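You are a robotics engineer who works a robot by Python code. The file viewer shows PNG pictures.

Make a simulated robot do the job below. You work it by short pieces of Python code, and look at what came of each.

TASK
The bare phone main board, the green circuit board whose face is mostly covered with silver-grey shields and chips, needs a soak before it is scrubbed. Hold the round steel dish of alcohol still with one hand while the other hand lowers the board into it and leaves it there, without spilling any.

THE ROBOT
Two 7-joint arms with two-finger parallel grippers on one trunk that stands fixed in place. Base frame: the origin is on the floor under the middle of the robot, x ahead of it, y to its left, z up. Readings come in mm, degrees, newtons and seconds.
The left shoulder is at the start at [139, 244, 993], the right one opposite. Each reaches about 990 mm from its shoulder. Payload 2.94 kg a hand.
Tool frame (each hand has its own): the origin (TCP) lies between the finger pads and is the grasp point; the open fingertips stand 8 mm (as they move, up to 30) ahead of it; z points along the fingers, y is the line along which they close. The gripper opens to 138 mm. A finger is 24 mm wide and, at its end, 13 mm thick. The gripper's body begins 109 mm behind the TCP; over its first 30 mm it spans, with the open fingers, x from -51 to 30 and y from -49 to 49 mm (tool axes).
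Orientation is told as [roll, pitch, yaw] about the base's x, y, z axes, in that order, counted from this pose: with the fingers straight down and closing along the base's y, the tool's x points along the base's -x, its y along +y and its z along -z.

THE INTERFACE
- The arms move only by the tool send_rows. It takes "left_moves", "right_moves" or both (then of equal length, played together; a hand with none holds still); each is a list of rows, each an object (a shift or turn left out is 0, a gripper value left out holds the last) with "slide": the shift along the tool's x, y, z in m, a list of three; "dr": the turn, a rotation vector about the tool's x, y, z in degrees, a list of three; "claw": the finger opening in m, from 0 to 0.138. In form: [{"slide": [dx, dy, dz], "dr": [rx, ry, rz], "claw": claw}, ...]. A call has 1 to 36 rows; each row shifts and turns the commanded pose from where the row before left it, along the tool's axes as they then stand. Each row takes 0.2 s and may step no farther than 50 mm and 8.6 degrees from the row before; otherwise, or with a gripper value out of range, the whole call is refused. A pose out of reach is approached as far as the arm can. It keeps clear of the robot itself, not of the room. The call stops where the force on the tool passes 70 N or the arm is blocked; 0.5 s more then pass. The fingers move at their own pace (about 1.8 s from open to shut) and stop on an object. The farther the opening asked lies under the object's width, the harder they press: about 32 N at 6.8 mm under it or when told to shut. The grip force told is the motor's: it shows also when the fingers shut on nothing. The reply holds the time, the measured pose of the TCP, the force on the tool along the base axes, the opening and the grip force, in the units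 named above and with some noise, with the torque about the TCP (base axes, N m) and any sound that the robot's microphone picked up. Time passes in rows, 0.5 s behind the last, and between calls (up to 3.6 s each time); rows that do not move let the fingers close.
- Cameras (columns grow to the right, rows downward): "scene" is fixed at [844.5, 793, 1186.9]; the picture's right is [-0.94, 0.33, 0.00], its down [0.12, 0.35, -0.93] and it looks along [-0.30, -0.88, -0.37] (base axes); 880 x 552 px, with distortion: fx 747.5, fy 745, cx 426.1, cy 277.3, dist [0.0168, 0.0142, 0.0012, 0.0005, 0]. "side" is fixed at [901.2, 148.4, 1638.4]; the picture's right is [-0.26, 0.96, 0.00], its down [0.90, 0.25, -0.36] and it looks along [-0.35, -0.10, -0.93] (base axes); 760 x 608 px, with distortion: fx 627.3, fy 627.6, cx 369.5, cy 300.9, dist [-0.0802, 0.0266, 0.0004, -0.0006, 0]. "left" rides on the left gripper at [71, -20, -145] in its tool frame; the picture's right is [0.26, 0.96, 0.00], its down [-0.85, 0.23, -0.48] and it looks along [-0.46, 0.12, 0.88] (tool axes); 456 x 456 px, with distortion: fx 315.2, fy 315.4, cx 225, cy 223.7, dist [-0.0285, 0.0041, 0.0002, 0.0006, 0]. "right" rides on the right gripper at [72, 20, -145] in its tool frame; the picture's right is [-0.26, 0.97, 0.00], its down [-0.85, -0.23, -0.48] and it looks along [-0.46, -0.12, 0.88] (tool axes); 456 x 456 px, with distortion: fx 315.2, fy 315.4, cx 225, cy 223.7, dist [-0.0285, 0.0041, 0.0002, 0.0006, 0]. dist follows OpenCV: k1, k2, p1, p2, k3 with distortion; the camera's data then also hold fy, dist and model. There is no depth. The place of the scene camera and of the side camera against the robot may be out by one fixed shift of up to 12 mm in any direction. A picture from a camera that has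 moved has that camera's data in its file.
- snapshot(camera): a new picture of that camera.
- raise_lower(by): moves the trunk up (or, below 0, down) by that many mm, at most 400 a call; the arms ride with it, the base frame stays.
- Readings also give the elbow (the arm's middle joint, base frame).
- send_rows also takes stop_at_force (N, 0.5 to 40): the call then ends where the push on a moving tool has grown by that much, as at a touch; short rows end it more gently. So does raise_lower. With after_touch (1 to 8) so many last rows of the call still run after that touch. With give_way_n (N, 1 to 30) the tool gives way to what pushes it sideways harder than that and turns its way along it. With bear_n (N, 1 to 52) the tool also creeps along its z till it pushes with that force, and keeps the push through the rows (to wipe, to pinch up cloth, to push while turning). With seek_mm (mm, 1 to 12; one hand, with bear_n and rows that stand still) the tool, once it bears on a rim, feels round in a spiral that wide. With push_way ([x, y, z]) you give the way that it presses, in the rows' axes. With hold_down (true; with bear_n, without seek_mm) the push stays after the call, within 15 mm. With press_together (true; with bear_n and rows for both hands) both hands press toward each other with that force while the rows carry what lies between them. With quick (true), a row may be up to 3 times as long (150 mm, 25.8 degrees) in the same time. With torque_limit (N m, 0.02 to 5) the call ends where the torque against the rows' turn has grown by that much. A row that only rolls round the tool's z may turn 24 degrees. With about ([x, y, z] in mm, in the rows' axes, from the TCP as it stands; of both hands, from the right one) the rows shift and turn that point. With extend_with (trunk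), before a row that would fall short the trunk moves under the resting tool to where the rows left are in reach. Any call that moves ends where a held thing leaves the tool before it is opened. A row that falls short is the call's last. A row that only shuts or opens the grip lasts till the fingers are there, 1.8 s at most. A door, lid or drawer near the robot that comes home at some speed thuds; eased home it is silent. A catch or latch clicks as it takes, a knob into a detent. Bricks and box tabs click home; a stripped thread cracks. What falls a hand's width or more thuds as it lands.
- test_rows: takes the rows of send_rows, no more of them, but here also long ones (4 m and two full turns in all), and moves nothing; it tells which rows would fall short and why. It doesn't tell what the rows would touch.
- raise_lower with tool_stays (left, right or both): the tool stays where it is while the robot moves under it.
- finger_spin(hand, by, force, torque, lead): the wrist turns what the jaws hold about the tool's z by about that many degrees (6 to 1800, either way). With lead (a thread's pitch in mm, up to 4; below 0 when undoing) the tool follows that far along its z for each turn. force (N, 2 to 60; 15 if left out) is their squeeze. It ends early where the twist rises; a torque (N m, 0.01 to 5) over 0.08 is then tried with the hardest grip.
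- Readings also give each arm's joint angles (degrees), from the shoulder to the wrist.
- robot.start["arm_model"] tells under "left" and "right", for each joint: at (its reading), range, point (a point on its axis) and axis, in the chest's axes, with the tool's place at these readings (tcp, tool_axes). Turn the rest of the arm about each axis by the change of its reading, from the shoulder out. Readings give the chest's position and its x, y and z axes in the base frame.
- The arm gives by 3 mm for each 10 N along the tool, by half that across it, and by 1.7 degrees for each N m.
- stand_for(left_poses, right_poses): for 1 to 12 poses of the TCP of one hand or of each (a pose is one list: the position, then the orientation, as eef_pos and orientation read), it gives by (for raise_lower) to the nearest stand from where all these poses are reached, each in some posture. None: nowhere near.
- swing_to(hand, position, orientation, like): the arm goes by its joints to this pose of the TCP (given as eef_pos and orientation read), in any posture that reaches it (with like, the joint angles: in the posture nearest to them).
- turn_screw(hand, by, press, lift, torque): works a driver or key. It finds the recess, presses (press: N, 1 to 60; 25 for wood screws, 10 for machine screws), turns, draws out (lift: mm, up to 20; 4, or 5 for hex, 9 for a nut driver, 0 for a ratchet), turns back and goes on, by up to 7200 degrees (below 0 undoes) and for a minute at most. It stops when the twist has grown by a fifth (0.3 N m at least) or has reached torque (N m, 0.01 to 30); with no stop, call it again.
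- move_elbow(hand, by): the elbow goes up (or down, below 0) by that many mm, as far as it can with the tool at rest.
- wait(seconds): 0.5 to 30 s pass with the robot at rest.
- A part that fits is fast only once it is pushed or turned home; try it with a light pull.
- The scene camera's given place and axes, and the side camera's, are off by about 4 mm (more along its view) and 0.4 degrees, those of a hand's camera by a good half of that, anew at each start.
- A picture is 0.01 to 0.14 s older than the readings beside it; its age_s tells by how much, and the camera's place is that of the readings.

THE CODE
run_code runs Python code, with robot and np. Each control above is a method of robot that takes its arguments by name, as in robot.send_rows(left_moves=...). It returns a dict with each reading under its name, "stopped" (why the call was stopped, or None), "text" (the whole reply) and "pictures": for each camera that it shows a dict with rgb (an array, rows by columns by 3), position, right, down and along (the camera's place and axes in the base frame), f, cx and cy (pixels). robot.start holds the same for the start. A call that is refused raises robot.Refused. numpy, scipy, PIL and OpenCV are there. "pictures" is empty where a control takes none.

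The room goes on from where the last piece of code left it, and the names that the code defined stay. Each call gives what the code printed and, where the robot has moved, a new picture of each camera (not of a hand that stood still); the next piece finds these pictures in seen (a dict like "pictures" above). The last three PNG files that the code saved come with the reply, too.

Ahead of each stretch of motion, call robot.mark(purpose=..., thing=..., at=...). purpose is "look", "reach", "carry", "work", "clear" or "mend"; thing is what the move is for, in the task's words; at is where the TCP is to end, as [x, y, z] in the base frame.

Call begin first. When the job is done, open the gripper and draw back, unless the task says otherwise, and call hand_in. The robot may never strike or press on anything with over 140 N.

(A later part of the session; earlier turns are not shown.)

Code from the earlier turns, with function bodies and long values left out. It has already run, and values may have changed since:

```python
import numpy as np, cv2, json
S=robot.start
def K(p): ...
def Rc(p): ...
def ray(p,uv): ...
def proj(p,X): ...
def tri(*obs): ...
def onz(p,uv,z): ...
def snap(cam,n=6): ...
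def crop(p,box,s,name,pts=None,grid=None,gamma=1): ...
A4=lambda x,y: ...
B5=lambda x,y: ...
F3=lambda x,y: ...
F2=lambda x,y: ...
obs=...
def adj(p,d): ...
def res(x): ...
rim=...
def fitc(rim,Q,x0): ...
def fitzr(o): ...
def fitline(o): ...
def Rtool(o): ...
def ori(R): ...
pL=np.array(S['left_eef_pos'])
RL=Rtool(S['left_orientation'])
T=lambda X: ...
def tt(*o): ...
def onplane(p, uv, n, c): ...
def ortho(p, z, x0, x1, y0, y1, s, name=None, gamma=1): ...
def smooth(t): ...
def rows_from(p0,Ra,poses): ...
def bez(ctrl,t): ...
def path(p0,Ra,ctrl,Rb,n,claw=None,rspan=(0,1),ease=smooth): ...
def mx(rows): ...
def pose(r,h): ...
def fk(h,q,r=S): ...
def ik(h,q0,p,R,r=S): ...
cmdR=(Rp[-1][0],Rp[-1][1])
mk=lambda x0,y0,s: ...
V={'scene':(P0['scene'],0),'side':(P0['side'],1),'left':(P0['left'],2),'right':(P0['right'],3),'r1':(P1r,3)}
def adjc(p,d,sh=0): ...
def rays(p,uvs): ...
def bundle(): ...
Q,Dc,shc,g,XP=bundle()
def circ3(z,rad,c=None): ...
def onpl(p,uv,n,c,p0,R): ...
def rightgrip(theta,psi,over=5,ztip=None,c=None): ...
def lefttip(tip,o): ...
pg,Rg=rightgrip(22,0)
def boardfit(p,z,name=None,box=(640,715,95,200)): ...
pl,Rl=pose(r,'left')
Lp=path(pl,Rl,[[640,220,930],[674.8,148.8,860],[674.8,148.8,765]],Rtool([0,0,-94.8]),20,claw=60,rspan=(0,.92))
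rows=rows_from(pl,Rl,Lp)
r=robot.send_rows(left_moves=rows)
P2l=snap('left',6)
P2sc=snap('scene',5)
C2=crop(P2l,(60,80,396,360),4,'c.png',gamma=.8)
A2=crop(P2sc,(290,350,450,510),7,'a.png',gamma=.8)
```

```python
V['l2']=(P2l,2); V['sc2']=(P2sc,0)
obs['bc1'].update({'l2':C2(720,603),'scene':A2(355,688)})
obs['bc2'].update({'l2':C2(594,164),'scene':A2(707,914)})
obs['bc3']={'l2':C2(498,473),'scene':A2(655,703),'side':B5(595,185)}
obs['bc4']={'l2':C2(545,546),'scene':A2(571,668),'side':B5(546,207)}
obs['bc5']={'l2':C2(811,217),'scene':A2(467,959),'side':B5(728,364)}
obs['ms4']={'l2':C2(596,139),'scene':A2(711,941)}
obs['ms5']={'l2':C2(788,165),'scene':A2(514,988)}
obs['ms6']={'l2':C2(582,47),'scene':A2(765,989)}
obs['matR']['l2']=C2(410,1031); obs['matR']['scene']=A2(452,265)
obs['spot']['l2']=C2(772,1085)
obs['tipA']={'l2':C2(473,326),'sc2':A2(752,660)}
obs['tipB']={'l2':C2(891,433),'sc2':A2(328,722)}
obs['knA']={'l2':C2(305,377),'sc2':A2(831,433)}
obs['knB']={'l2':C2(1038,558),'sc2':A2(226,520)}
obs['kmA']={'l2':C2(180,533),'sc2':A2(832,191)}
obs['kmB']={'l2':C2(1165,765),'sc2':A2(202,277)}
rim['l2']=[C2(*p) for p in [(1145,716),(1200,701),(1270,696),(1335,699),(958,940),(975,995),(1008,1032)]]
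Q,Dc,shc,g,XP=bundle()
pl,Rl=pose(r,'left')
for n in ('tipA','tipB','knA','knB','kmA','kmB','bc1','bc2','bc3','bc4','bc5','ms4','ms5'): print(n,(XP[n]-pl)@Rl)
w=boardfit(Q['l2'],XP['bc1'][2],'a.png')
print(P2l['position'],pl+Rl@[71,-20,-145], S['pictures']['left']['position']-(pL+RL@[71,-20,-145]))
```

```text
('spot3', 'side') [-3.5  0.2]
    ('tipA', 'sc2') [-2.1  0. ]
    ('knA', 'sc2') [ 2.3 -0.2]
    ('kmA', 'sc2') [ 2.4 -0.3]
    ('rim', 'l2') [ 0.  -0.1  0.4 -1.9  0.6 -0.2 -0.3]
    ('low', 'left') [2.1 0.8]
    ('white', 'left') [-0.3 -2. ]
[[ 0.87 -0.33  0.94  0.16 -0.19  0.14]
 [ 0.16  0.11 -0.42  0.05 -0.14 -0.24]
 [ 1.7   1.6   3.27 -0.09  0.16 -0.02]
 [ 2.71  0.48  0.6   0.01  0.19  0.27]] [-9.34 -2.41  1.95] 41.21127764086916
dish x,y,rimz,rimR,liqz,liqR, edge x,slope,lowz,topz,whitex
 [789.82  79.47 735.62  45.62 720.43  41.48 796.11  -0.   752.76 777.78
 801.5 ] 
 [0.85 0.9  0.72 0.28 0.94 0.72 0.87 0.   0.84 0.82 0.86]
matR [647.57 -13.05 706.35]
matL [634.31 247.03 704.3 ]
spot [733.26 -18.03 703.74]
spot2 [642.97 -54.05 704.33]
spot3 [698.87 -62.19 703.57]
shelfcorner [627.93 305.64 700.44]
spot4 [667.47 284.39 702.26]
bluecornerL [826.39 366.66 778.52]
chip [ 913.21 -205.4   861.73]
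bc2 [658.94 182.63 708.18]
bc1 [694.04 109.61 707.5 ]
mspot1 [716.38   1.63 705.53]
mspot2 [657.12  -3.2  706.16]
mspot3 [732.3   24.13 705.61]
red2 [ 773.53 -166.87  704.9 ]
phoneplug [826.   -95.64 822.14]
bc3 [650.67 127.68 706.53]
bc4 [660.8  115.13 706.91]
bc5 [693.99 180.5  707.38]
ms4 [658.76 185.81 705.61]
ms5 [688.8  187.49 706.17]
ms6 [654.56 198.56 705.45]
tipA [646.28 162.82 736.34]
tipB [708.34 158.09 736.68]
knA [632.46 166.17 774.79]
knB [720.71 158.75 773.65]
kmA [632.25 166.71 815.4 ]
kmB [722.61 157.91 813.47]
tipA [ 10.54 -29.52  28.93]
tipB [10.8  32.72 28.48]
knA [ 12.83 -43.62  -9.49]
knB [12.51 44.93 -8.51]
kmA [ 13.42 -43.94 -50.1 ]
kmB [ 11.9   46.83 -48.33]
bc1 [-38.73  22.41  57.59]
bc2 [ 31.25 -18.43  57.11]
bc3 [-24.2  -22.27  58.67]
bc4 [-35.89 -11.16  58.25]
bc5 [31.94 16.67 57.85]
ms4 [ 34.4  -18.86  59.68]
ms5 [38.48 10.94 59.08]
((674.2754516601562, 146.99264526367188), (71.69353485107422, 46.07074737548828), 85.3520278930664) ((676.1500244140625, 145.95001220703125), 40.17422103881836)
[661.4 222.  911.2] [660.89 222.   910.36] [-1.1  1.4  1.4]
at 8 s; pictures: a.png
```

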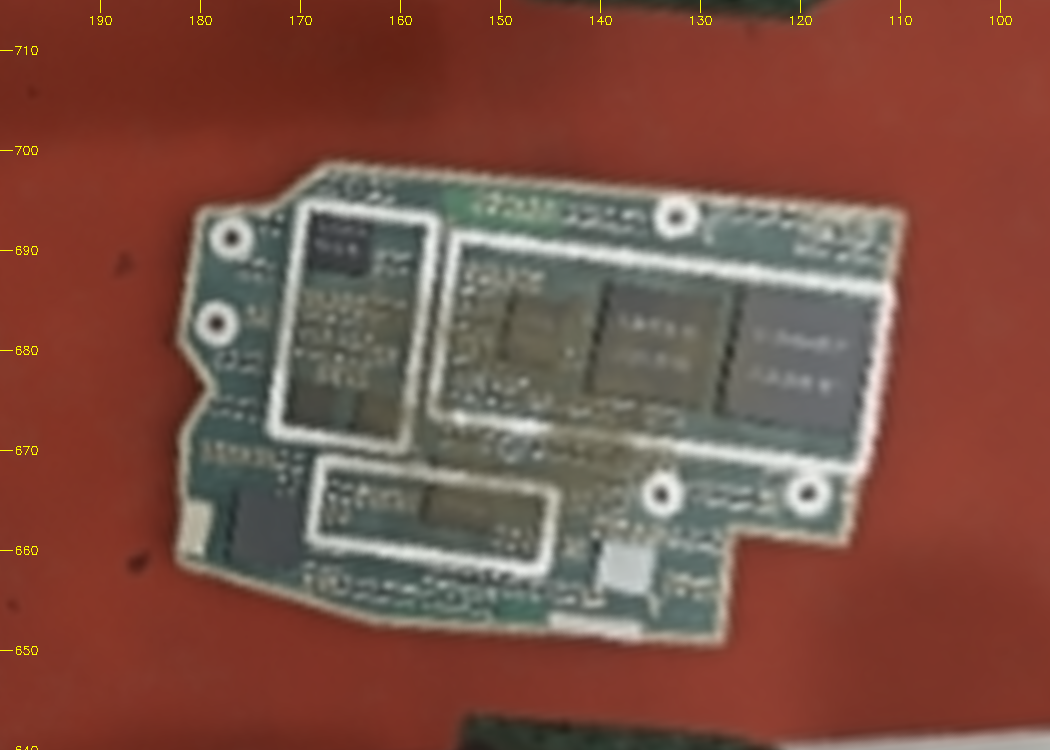

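```python
def brief(r,hs=('left','right')):
    print('t',r['time'],'stopped:',r['stopped'])
    for h in hs: print(h,r[h+'_eef_pos'],r[h+'_orientation'],'F',r[h+'_contact_force'],'T',r[h+'_wrist_torque'],'open',r[h+'_opening'],'grip',r[h+'_gripper_force'],'elbow',r[h+'_elbow'])
    for l in r['text'].split('\n'):
        if not l.startswith(('time','left_','right_','chest','trunk','left joints','right joints')): print('  >',l)
dz=[4,5,5,5,4,3,1.8,1.0,.6,.5,.5,.5,.5,.5,.5,.5,.5]
rows=[{'slide':[(.0003 if i<5 else 0),(-.00022 if i<5 else 0),d/1000]} for i,d in enumerate(dz)]
robot.mark(purpose='reach',thing='phone main board',at=[674,151,734.5])
r=robot.send_rows(left_moves=rows,stop_at_force=2.5); brief(r,['left'])
P3l=snap('left',4);P3sc=snap('scene',4);P3r=snap('right',4)
crop(P3l,(110,80,346,300),5,'c.png',gamma=.8);crop(P3sc,(310,410,440,510),8,'a.png',gamma=.8)
```

```text
t 11.3 stopped: stopped in row 13 (left hand): the force on the tool changed by as much as was asked; the commanded pose now lies on the row's line, as far along as the tool got
left [674.1, 151.0, 735.8] [0.0, 0.1, -94.6] F [-0.4, 0.4, 0.2] T [0.0, -0.01, 0.03] open 60.2 grip 0.1 elbow [461.4, 438.8, 980.6]
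  > stopped in row 13 (left hand): the force on the tool changed by as much as was asked; the commanded pose now lies on the row's line, as far along as the tool got
at 11 s; pictures: scene, left, side, c.png, a.png
```

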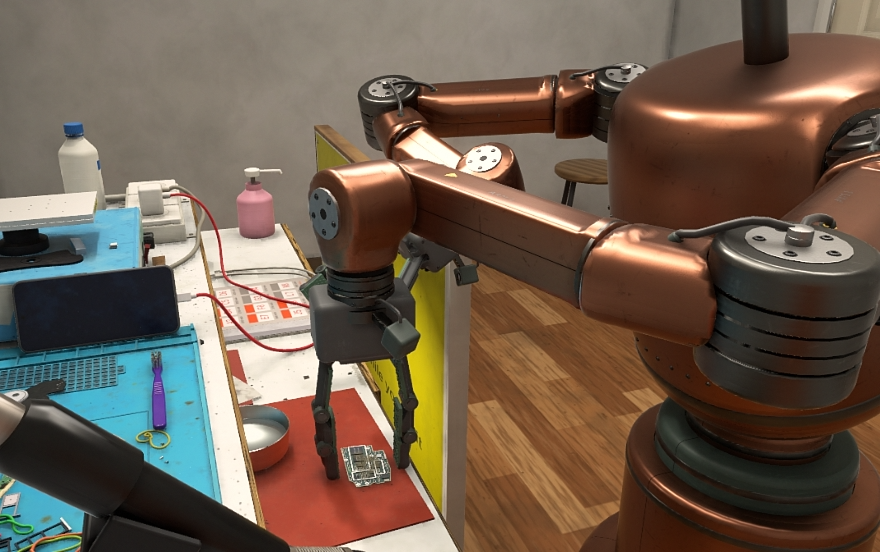

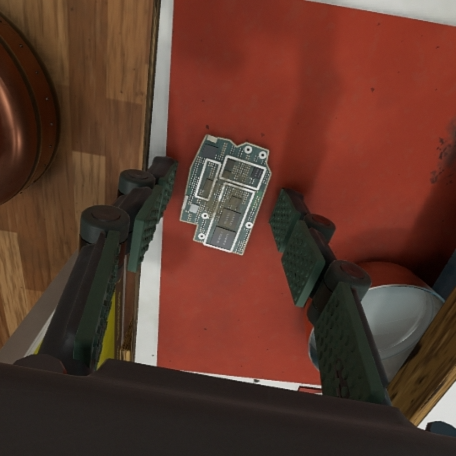

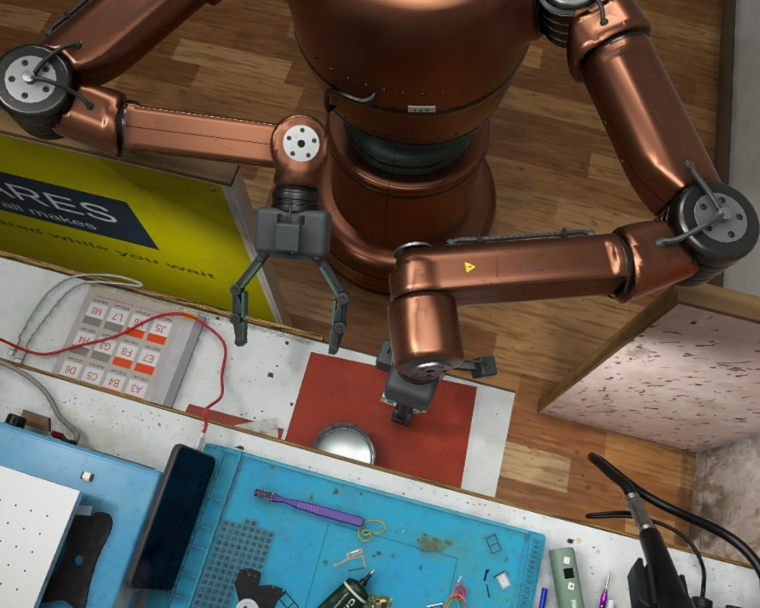

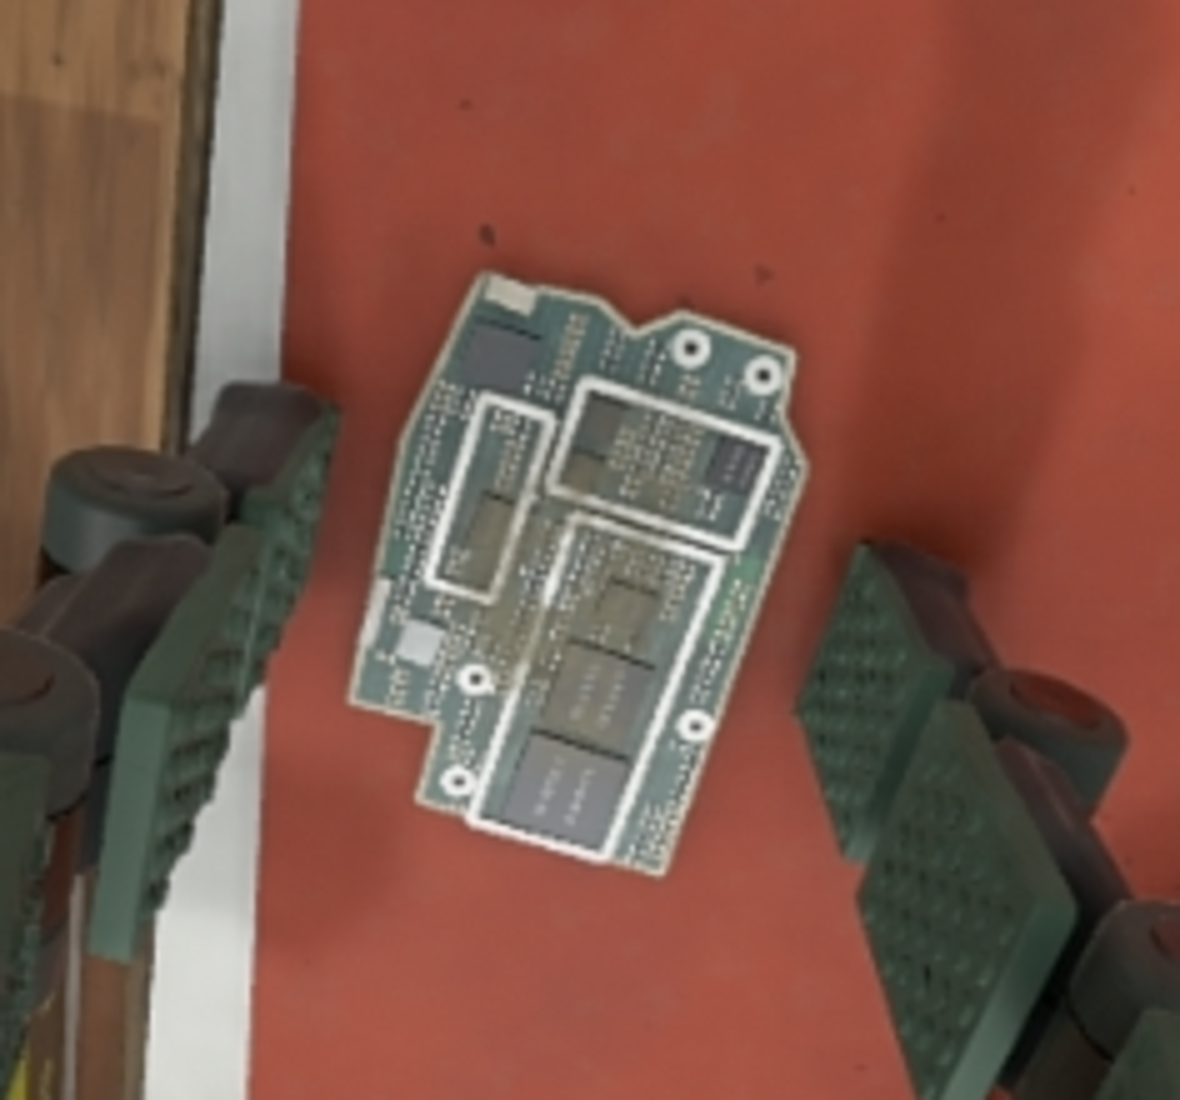

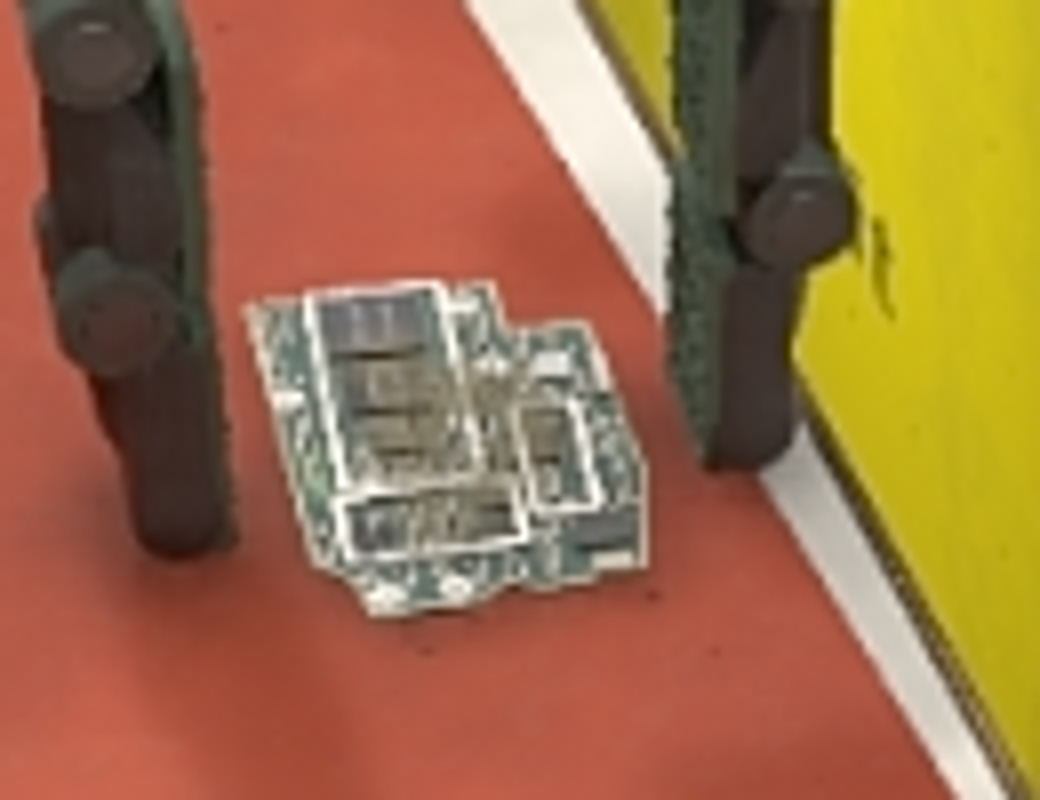

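```python
robot.mark(purpose='reach',thing='phone main board',at=[674,151,735.5])
rows=[{'slide':[0,0,.0003],'claw':.0415}]+[{'claw':.0415}]*3
r=robot.send_rows(left_moves=rows); brief(r,['left'])
P3l=snap('left',4);P3sc=snap('scene',4)
C3=crop(P3l,(110,80,346,300),5,'c.png',gamma=.8);A3=crop(P3sc,(310,410,440,510),8,'a.png',gamma=.8)
```

```text
t 12.7 stopped: None
left [675.1, 151.1, 736.8] [0.0, 0.0, -94.6] F [1.1, -1.2, 3.2] T [-0.02, 0.04, 0.02] open 44.9 grip 12.0 elbow [460.5, 438.4, 982.8]
at 13 s; pictures: scene, left, side, c.png, a.png
```

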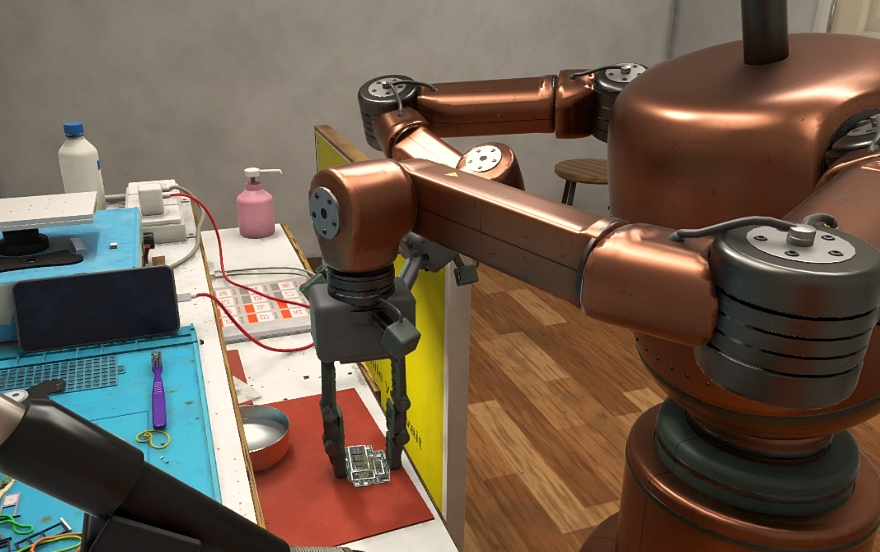

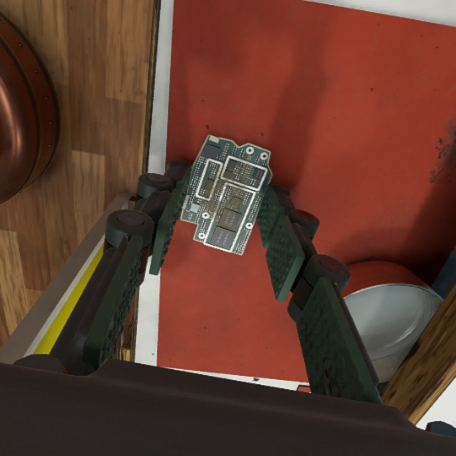

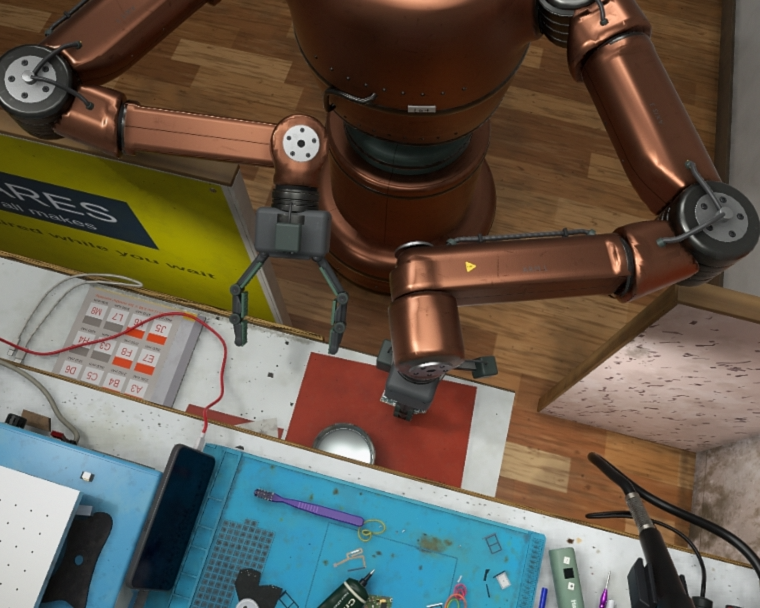

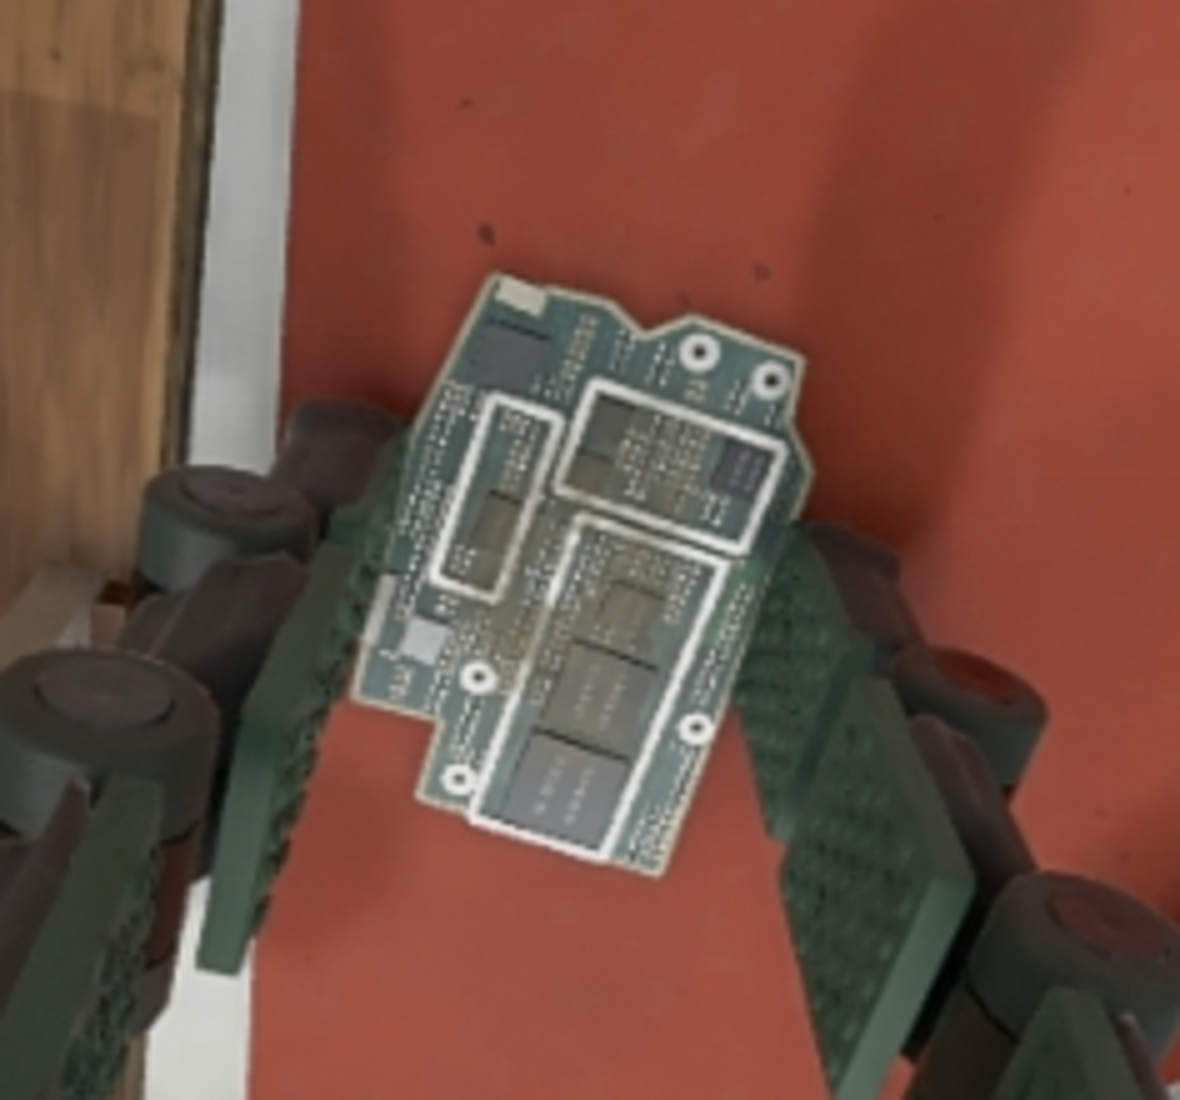

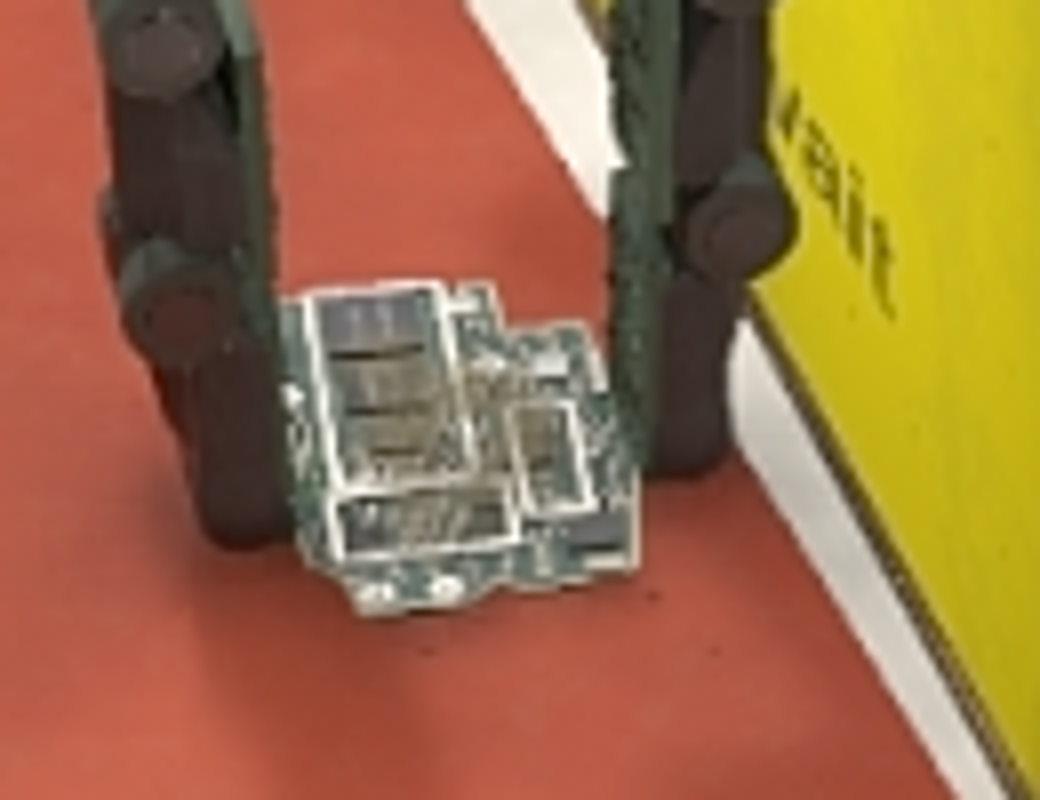

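```python
from scipy.spatial import cKDTree
def boxp(x0,x1,y0,y1,z0,z1,st=3):
    ax=[np.linspace(a,b,max(2,int(abs(b-a)/st)+1)) for a,b in ((x0,x1),(y0,y1),(z0,z1))]
    G=np.stack(np.meshgrid(*ax,indexing='ij'),-1); m=np.ones(G.shape[:3],bool); m[1:-1,1:-1,1:-1]=False; return G[m]
def tipz(w): return -113.6+np.sqrt(65.6**2-(w/2+15-35)**2)+78
def hand(h,w,st=3):
    t=tipz(w); P=[]
    for s in (-1,1):
        d=boxp(-12,12,0,13,t-33,t,st); d[:,1]+=w/2+(t-d[:,2])*.07
        m=boxp(-12,12,w/2+2,w/2+19,t-73,t-39,st)
        a=np.linspace(0,2*np.pi,20)
        k=[np.array([[x,w/2+y+8*np.cos(b),t-z+8*np.sin(b)] for x in np.linspace(-13,13,9) for b in a]) for y,z in ((14,38),(15,78))]
        pr_=boxp(-12,12,-12,6,-109,t-84,st); pr_[:,1]+=35+(w/2+15-35)*(pr_[:,2]+113.6)/(t-78+113.6)
        P.append(np.vstack([d,m,*k,pr_])*[1,s,1])
    cy=-20 if h=='left' else 20
    P+= [boxp(-30,30,-45,45,-172,-109,5),boxp(-51,-30,-16,16,-162,-116,5),boxp(58,97,cy-18,cy+18,-178,-138,5),boxp(-40,40,-40,40,-300,-172,8)]
    return np.vstack(P)
Bd=np.array([[-40.3,22.7],[17,22.7],[30.5,17],[30,-18.5],[10,-22.7],[-25.7,-22.7],[-37.4,-11.5]])
def boardp():
    P=np.vstack([np.linspace(a,b,12) for a,b in zip(Bd,np.roll(Bd,-1,0))])
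    return np.vstack([np.c_[P,np.full(len(P),z)] for z in (27.3,30)])
def Wd(P,p,R): return p+P@R.T
def dbox(P,lo,hi): 
    q=np.maximum(np.array(lo)-P,P-np.array(hi)); return (np.linalg.norm(q.clip(0),axis=1)+q.max(1).clip(max=0)).min().round(1)
def env(P): return {'bench':dbox(P,[g[6],-900,g[8]],[1300,900,g[9]]),'shelf':dbox(P,[626,-700,680],[900,306,706])}
def dishd(P,c=None):
    c=g[:2] if c is None else c
    prof=np.vstack([np.linspace(a,b,40) for a,b in (((0,706.5),(39,706.5)),((39,706.5),(43,710.5)),((43,710.5),(44.6,721)),((44.6,721),(45.6,736)))])
    return (cKDTree(prof).query(np.c_[np.linalg.norm(P[:,:2]-c,axis=1),P[:,2]])[0].min()-.5).round(1)
print('shelf edge',[onz(Q['side'],B5(*q),703).round(1) for q in ((400,55),(600,110),(900,192))])
pl,Rl=pose(r,'left'); pr,Rr=pose(r,'right')
Lp=path(pl,Rl,[[675,151,800],[690,135,835],[738,98,835]],Rtool([0,0,0]),21,rspan=(.12,1))
HL=np.vstack([hand('left',45),boardp()]); HR=hand('right',116)
tr_=cKDTree(Wd(HR,pr,Rr))
for p,R,c in Lp[::2]: print(p.round(),ori(R).round(),tr_.query(Wd(HL,p,R))[0].min().round(1),env(Wd(HL,p,R)))
pg,Rg=rightgrip(22,0,over=7,ztip=720)
pre=pg-50*Rg[:,2]
Rp=path(pr,Rr,[[665,60,800],pg-90*Rg[:,2],pre],Rg,12,claw=116)
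tl_=cKDTree(Wd(HL,*Lp[-1][:2]))
for p,R,c in Rp+[(pg-25*Rg[:,2],Rg,0),(pg,Rg,0)]: print(p.round(),ori(R).round(),tl_.query(Wd(HR,p,R))[0].min().round(1),env(Wd(HR,p,R)),dishd(Wd(HR,p,R)))
rows=rows_from(pl,Rl,Lp); print(mx(rows))
```

```text
shelf edge [array([625.3,  59.1, 703. ]), array([626.3, 123.6, 703. ]), array([627.7, 218.9, 703. ])]
[675. 151. 738.] [  0.   0. -95.] 62.7 {'bench': np.float64(75.1), 'shelf': np.float64(2.0)}
[675. 151. 747.] [  0.   0. -94.] 65.9 {'bench': np.float64(75.5), 'shelf': np.float64(11.0)}
[676. 150. 762.] [  0.   0. -90.] 73.2 {'bench': np.float64(75.6), 'shelf': np.float64(26.2)}
[678. 148. 780.] [  0.   0. -81.] 82.8 {'bench': np.float64(72.5), 'shelf': np.float64(44.2)}
[683. 143. 798.] [  0.   0. -68.] 70.8 {'bench': np.float64(72.0), 'shelf': np.float64(61.9)}
[691. 136. 813.] [  0.   0. -53.] 58.7 {'bench': np.float64(63.3), 'shelf': np.float64(77.0)}
[701. 128. 824.] [  0.   0. -38.] 48.0 {'bench': np.float64(51.9), 'shelf': np.float64(88.2)}
[713. 118. 831.] [  0.   0. -23.] 48.0 {'bench': np.float64(43.6), 'shelf': np.float64(94.9)}
[725. 108. 834.] [  0.   0. -11.] 48.9 {'bench': np.float64(37.6), 'shelf': np.float64(98.1)}
[734. 101. 835.] [ 0.  0. -3.] 55.0 {'bench': np.float64(33.9), 'shelf': np.float64(98.9)}
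[738.  98. 835.] [0. 0. 0.] 54.7 {'bench': np.float64(32.5), 'shelf': np.float64(99.0)}
[661. -27. 813.] [  0. -60.  10.] 50.6 {'bench': np.float64(108.2), 'shelf': np.float64(87.9)} 106.8
[662. -13. 811.] [ -0. -60.   9.] 41.0 {'bench': np.float64(107.1), 'shelf': np.float64(85.4)} 101.5
[664.   6. 806.] [ -0. -61.   9.] 32.6 {'bench': np.float64(104.6), 'shelf': np.float64(80.8)} 93.8
[668.  26. 799.] [ -0. -62.   8.] 26.2 {'bench': np.float64(100.4), 'shelf': np.float64(74.2)} 85.3
[674.  44. 791.] [ -0. -63.   6.] 22.1 {'bench': np.float64(94.4), 'shelf': np.float64(65.9)} 76.8
[682.  58. 781.] [ -0. -64.   5.] 23.1 {'bench': np.float64(87.1), 'shelf': np.float64(56.6)} 68.2
[691.  68. 772.] [ -0. -65.   4.] 29.7 {'bench': np.float64(79.1), 'shelf': np.float64(47.3)} 59.2
[701.  75. 763.] [ -0. -66.   3.] 35.6 {'bench': np.float64(70.6), 'shelf': np.float64(38.9)} 50.2
[711.  78. 756.] [ -0. -67.   2.] 39.0 {'bench': np.float64(62.1), 'shelf': np.float64(32.3)} 41.0
[719.  79. 752.] [ -0. -67.   1.] 40.6 {'bench': np.float64(54.7), 'shelf': np.float64(27.7)} 33.8
[725.  79. 749.] [ -0. -68.   0.] 40.6 {'bench': np.float64(49.5), 'shelf': np.float64(25.1)} 29.7
[727.  79. 748.] [ -0. -68.   0.] 40.6 {'bench': np.float64(47.6), 'shelf': np.float64(24.2)} 28.3
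[751.  79. 739.] [  0. -68.   0.] 37.9 {'bench': np.float64(26.2), 'shelf': np.float64(14.8)} 15.4
[774.  79. 729.] [  0. -68.   0.] 24.5 {'bench': np.float64(18.1), 'shelf': np.float64(5.5)} 12.2
(np.float64(9.5), np.float64(7.7))
at 13 s; pictures: none, as the robot has not moved
```

```python
Lp=path(pl,Rl,[[675,151,805],[690,135,842],[736,96,842]],Rtool([0,0,0]),21,rspan=(.12,1))
rows=rows_from(pl,Rl,Lp)
robot.mark(purpose='carry',thing='phone main board',at=[736,96,842])
r=robot.send_rows(left_moves=rows); brief(r)
P4l=snap('left',6);P4sc=snap('scene',5); r4=r
C4=crop(P4l,(90,80,376,330),5,'c.png',gamma=.8);A4_=crop(P4sc,(220,290,360,420),8,'a.png',gamma=.8)
```

```text
t 15.1 stopped: stopped in row 11 (left hand): the held thing left the tool; the commanded pose is now the measured one
left [685.3, 141.1, 808.8] [0.1, 0.0, -61.0] F [0.2, 0.7, 0.1] T [0.04, 0.0, -0.01] open 41.9 grip 0.0 elbow [467.8, 423.7, 1015.4]
right [661.0, -32.3, 814.1] [0.1, -59.9, 9.9] F [0.0, 0.3, 1.1] T [0.01, -0.02, -0.01] open 115.9 grip 0.1 elbow [468.9, -421.8, 971.5]
  > stopped in row 11 (left hand): the held thing left the tool; the commanded pose is now the measured one
at 15 s; pictures: scene, left, side, c.png, a.png
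```

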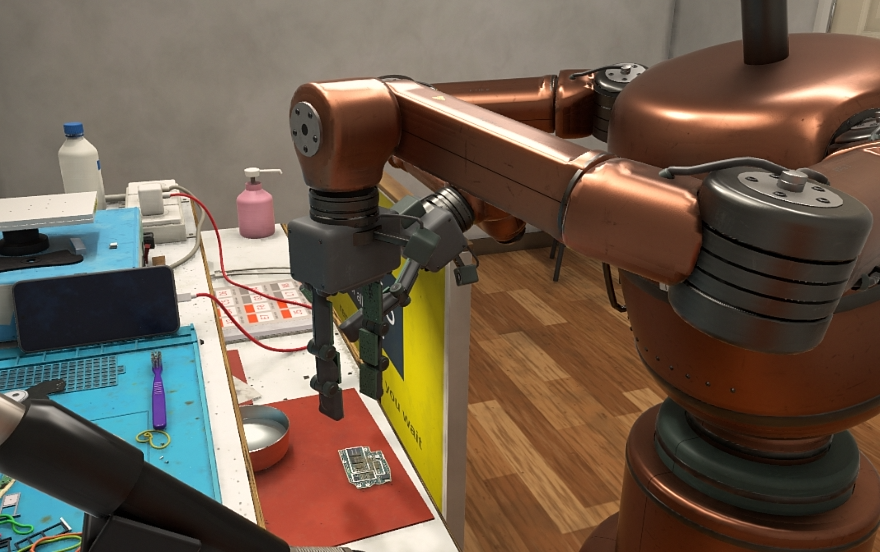

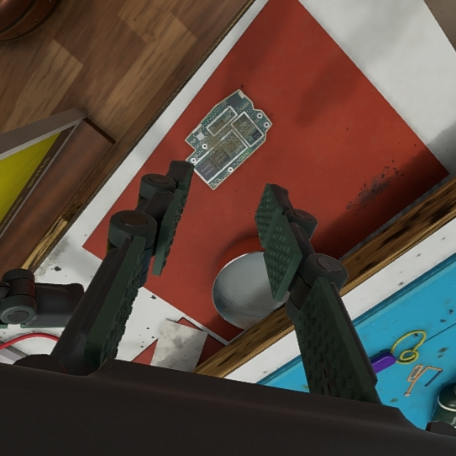

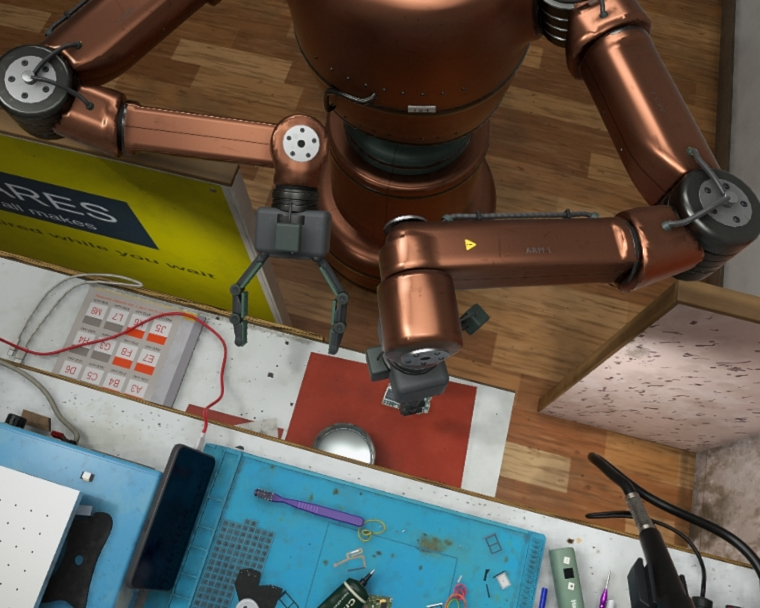

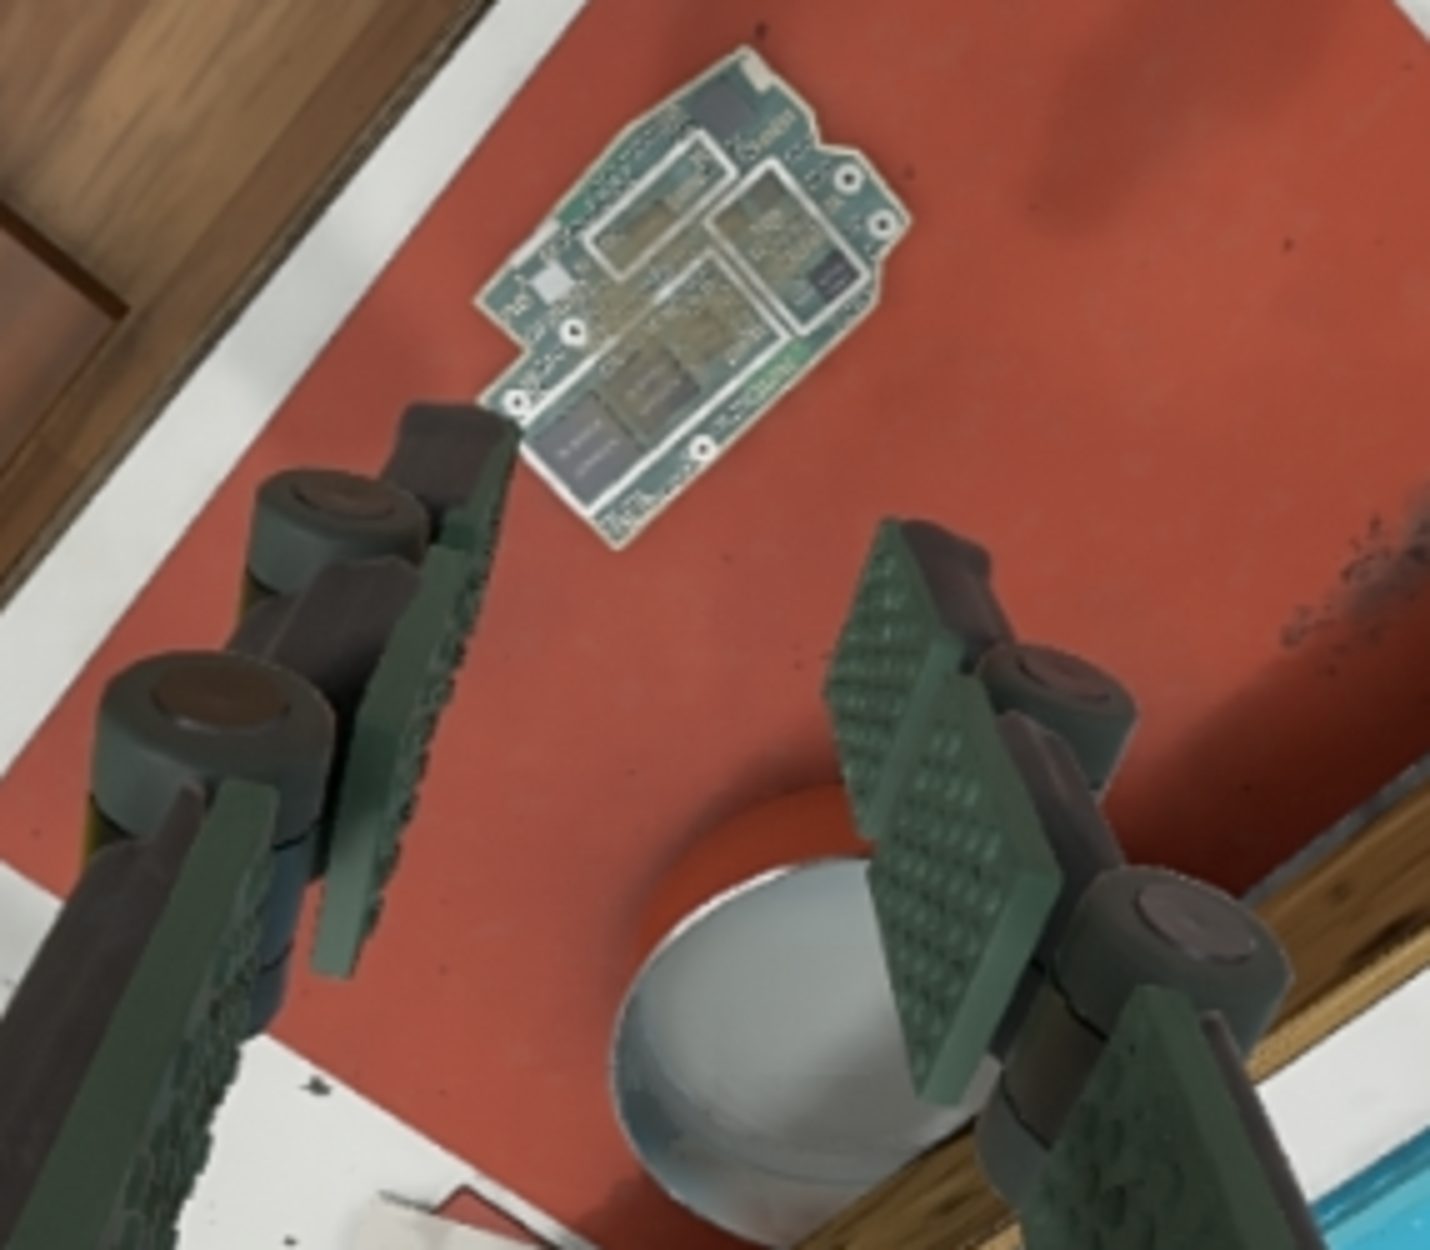

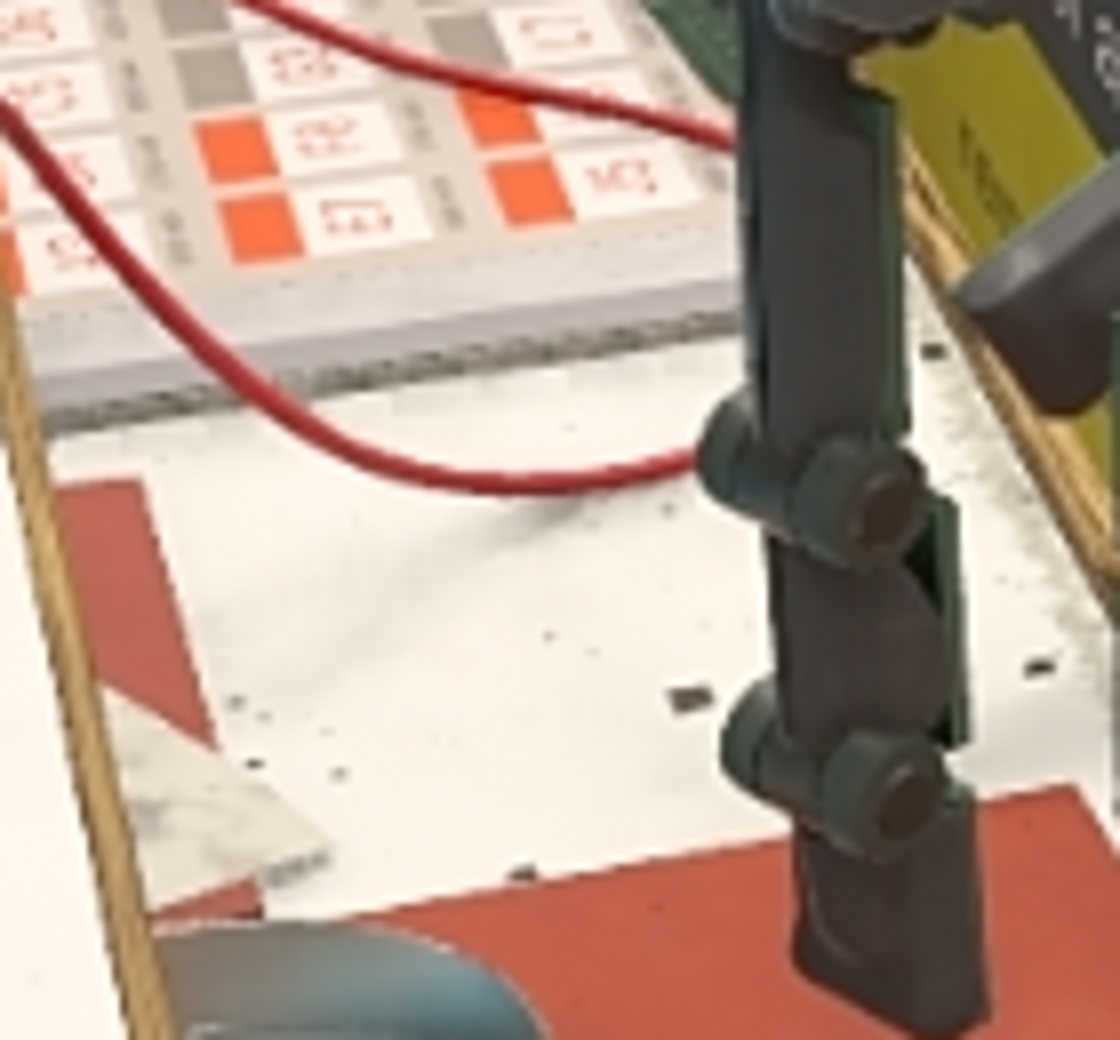

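```python
def cal(p,i): return adjc(p,Dc[i],shc if i<2 else 0)
q4=cal(P4l,2)
cs={n:onz(q4,C4(*u),707.2)[:2] for n,u in dict(bc1=(617,550),bc2=(746,45),bc3=(474,301),bc4=(479,401),bc5=(914,220),e1=(879,296),e2=(622,129)).items()}
print(cs)
d=cs['e1']-cs['bc1']; print('far edge dir',np.degrees(np.arctan2(d[1],d[0])))
d2=cs['e2']-cs['bc3']; print('near edge dir',np.degrees(np.arctan2(d2[1],d2[0])))
print('check spots',onz(q4,C4(761,30),705.8),XP['ms4'],onz(q4,C4(908,172),705.8),XP['ms5'],onz(q4,C4(318,1085),703.7),XP['spot'])
w=boardfit(cal(P4sc,0),707.2)
ortho(q4,706,610,730,95,285,6,'a.png',gamma=.8)
print('matL',onz(q4,(298,0),705.8),XP['matL'],onz(Q['side'],B5(985,236),705.8),onz(Q['scene'],A4(938,593),705.8))
crop(P3r,(376,0,456,50),14,'b.png',gamma=.7)
crop(P4sc,(390,490,470,545),14,'c.png',gamma=.9)
```

```text
{'bc1': array([698.49, 114.09]), 'bc2': array([658.2 , 184.35]), 'bc3': array([654.11, 128.95]), 'bc4': array([665.11, 117.4 ]), 'bc5': array([694.02, 184.76]), 'e1': array([698.7 , 173.29]), 'e2': array([653.25, 163.45])}
far edge dir 89.79442910267639
near edge dir 91.42600918744448
check spots [658.44 187.24 705.8 ] [658.76 185.81 705.61] [688.45 188.8  705.8 ] [688.8  187.49 706.17] [735.88 -16.35 703.7 ] [733.26 -18.03 703.74]
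((675.9031982421875, 148.22360229492188), (73.14717102050781, 46.108070373535156), 88.56825256347656) ((677.9000244140625, 147.5), 39.85263442993164)
matL [647.63 249.17 705.8 ] [634.31 247.03 704.3 ] [635.28 246.78 705.8 ] [634.84 248.36 705.8 ]
at 15 s; pictures: a.png, b.png, c.png
```

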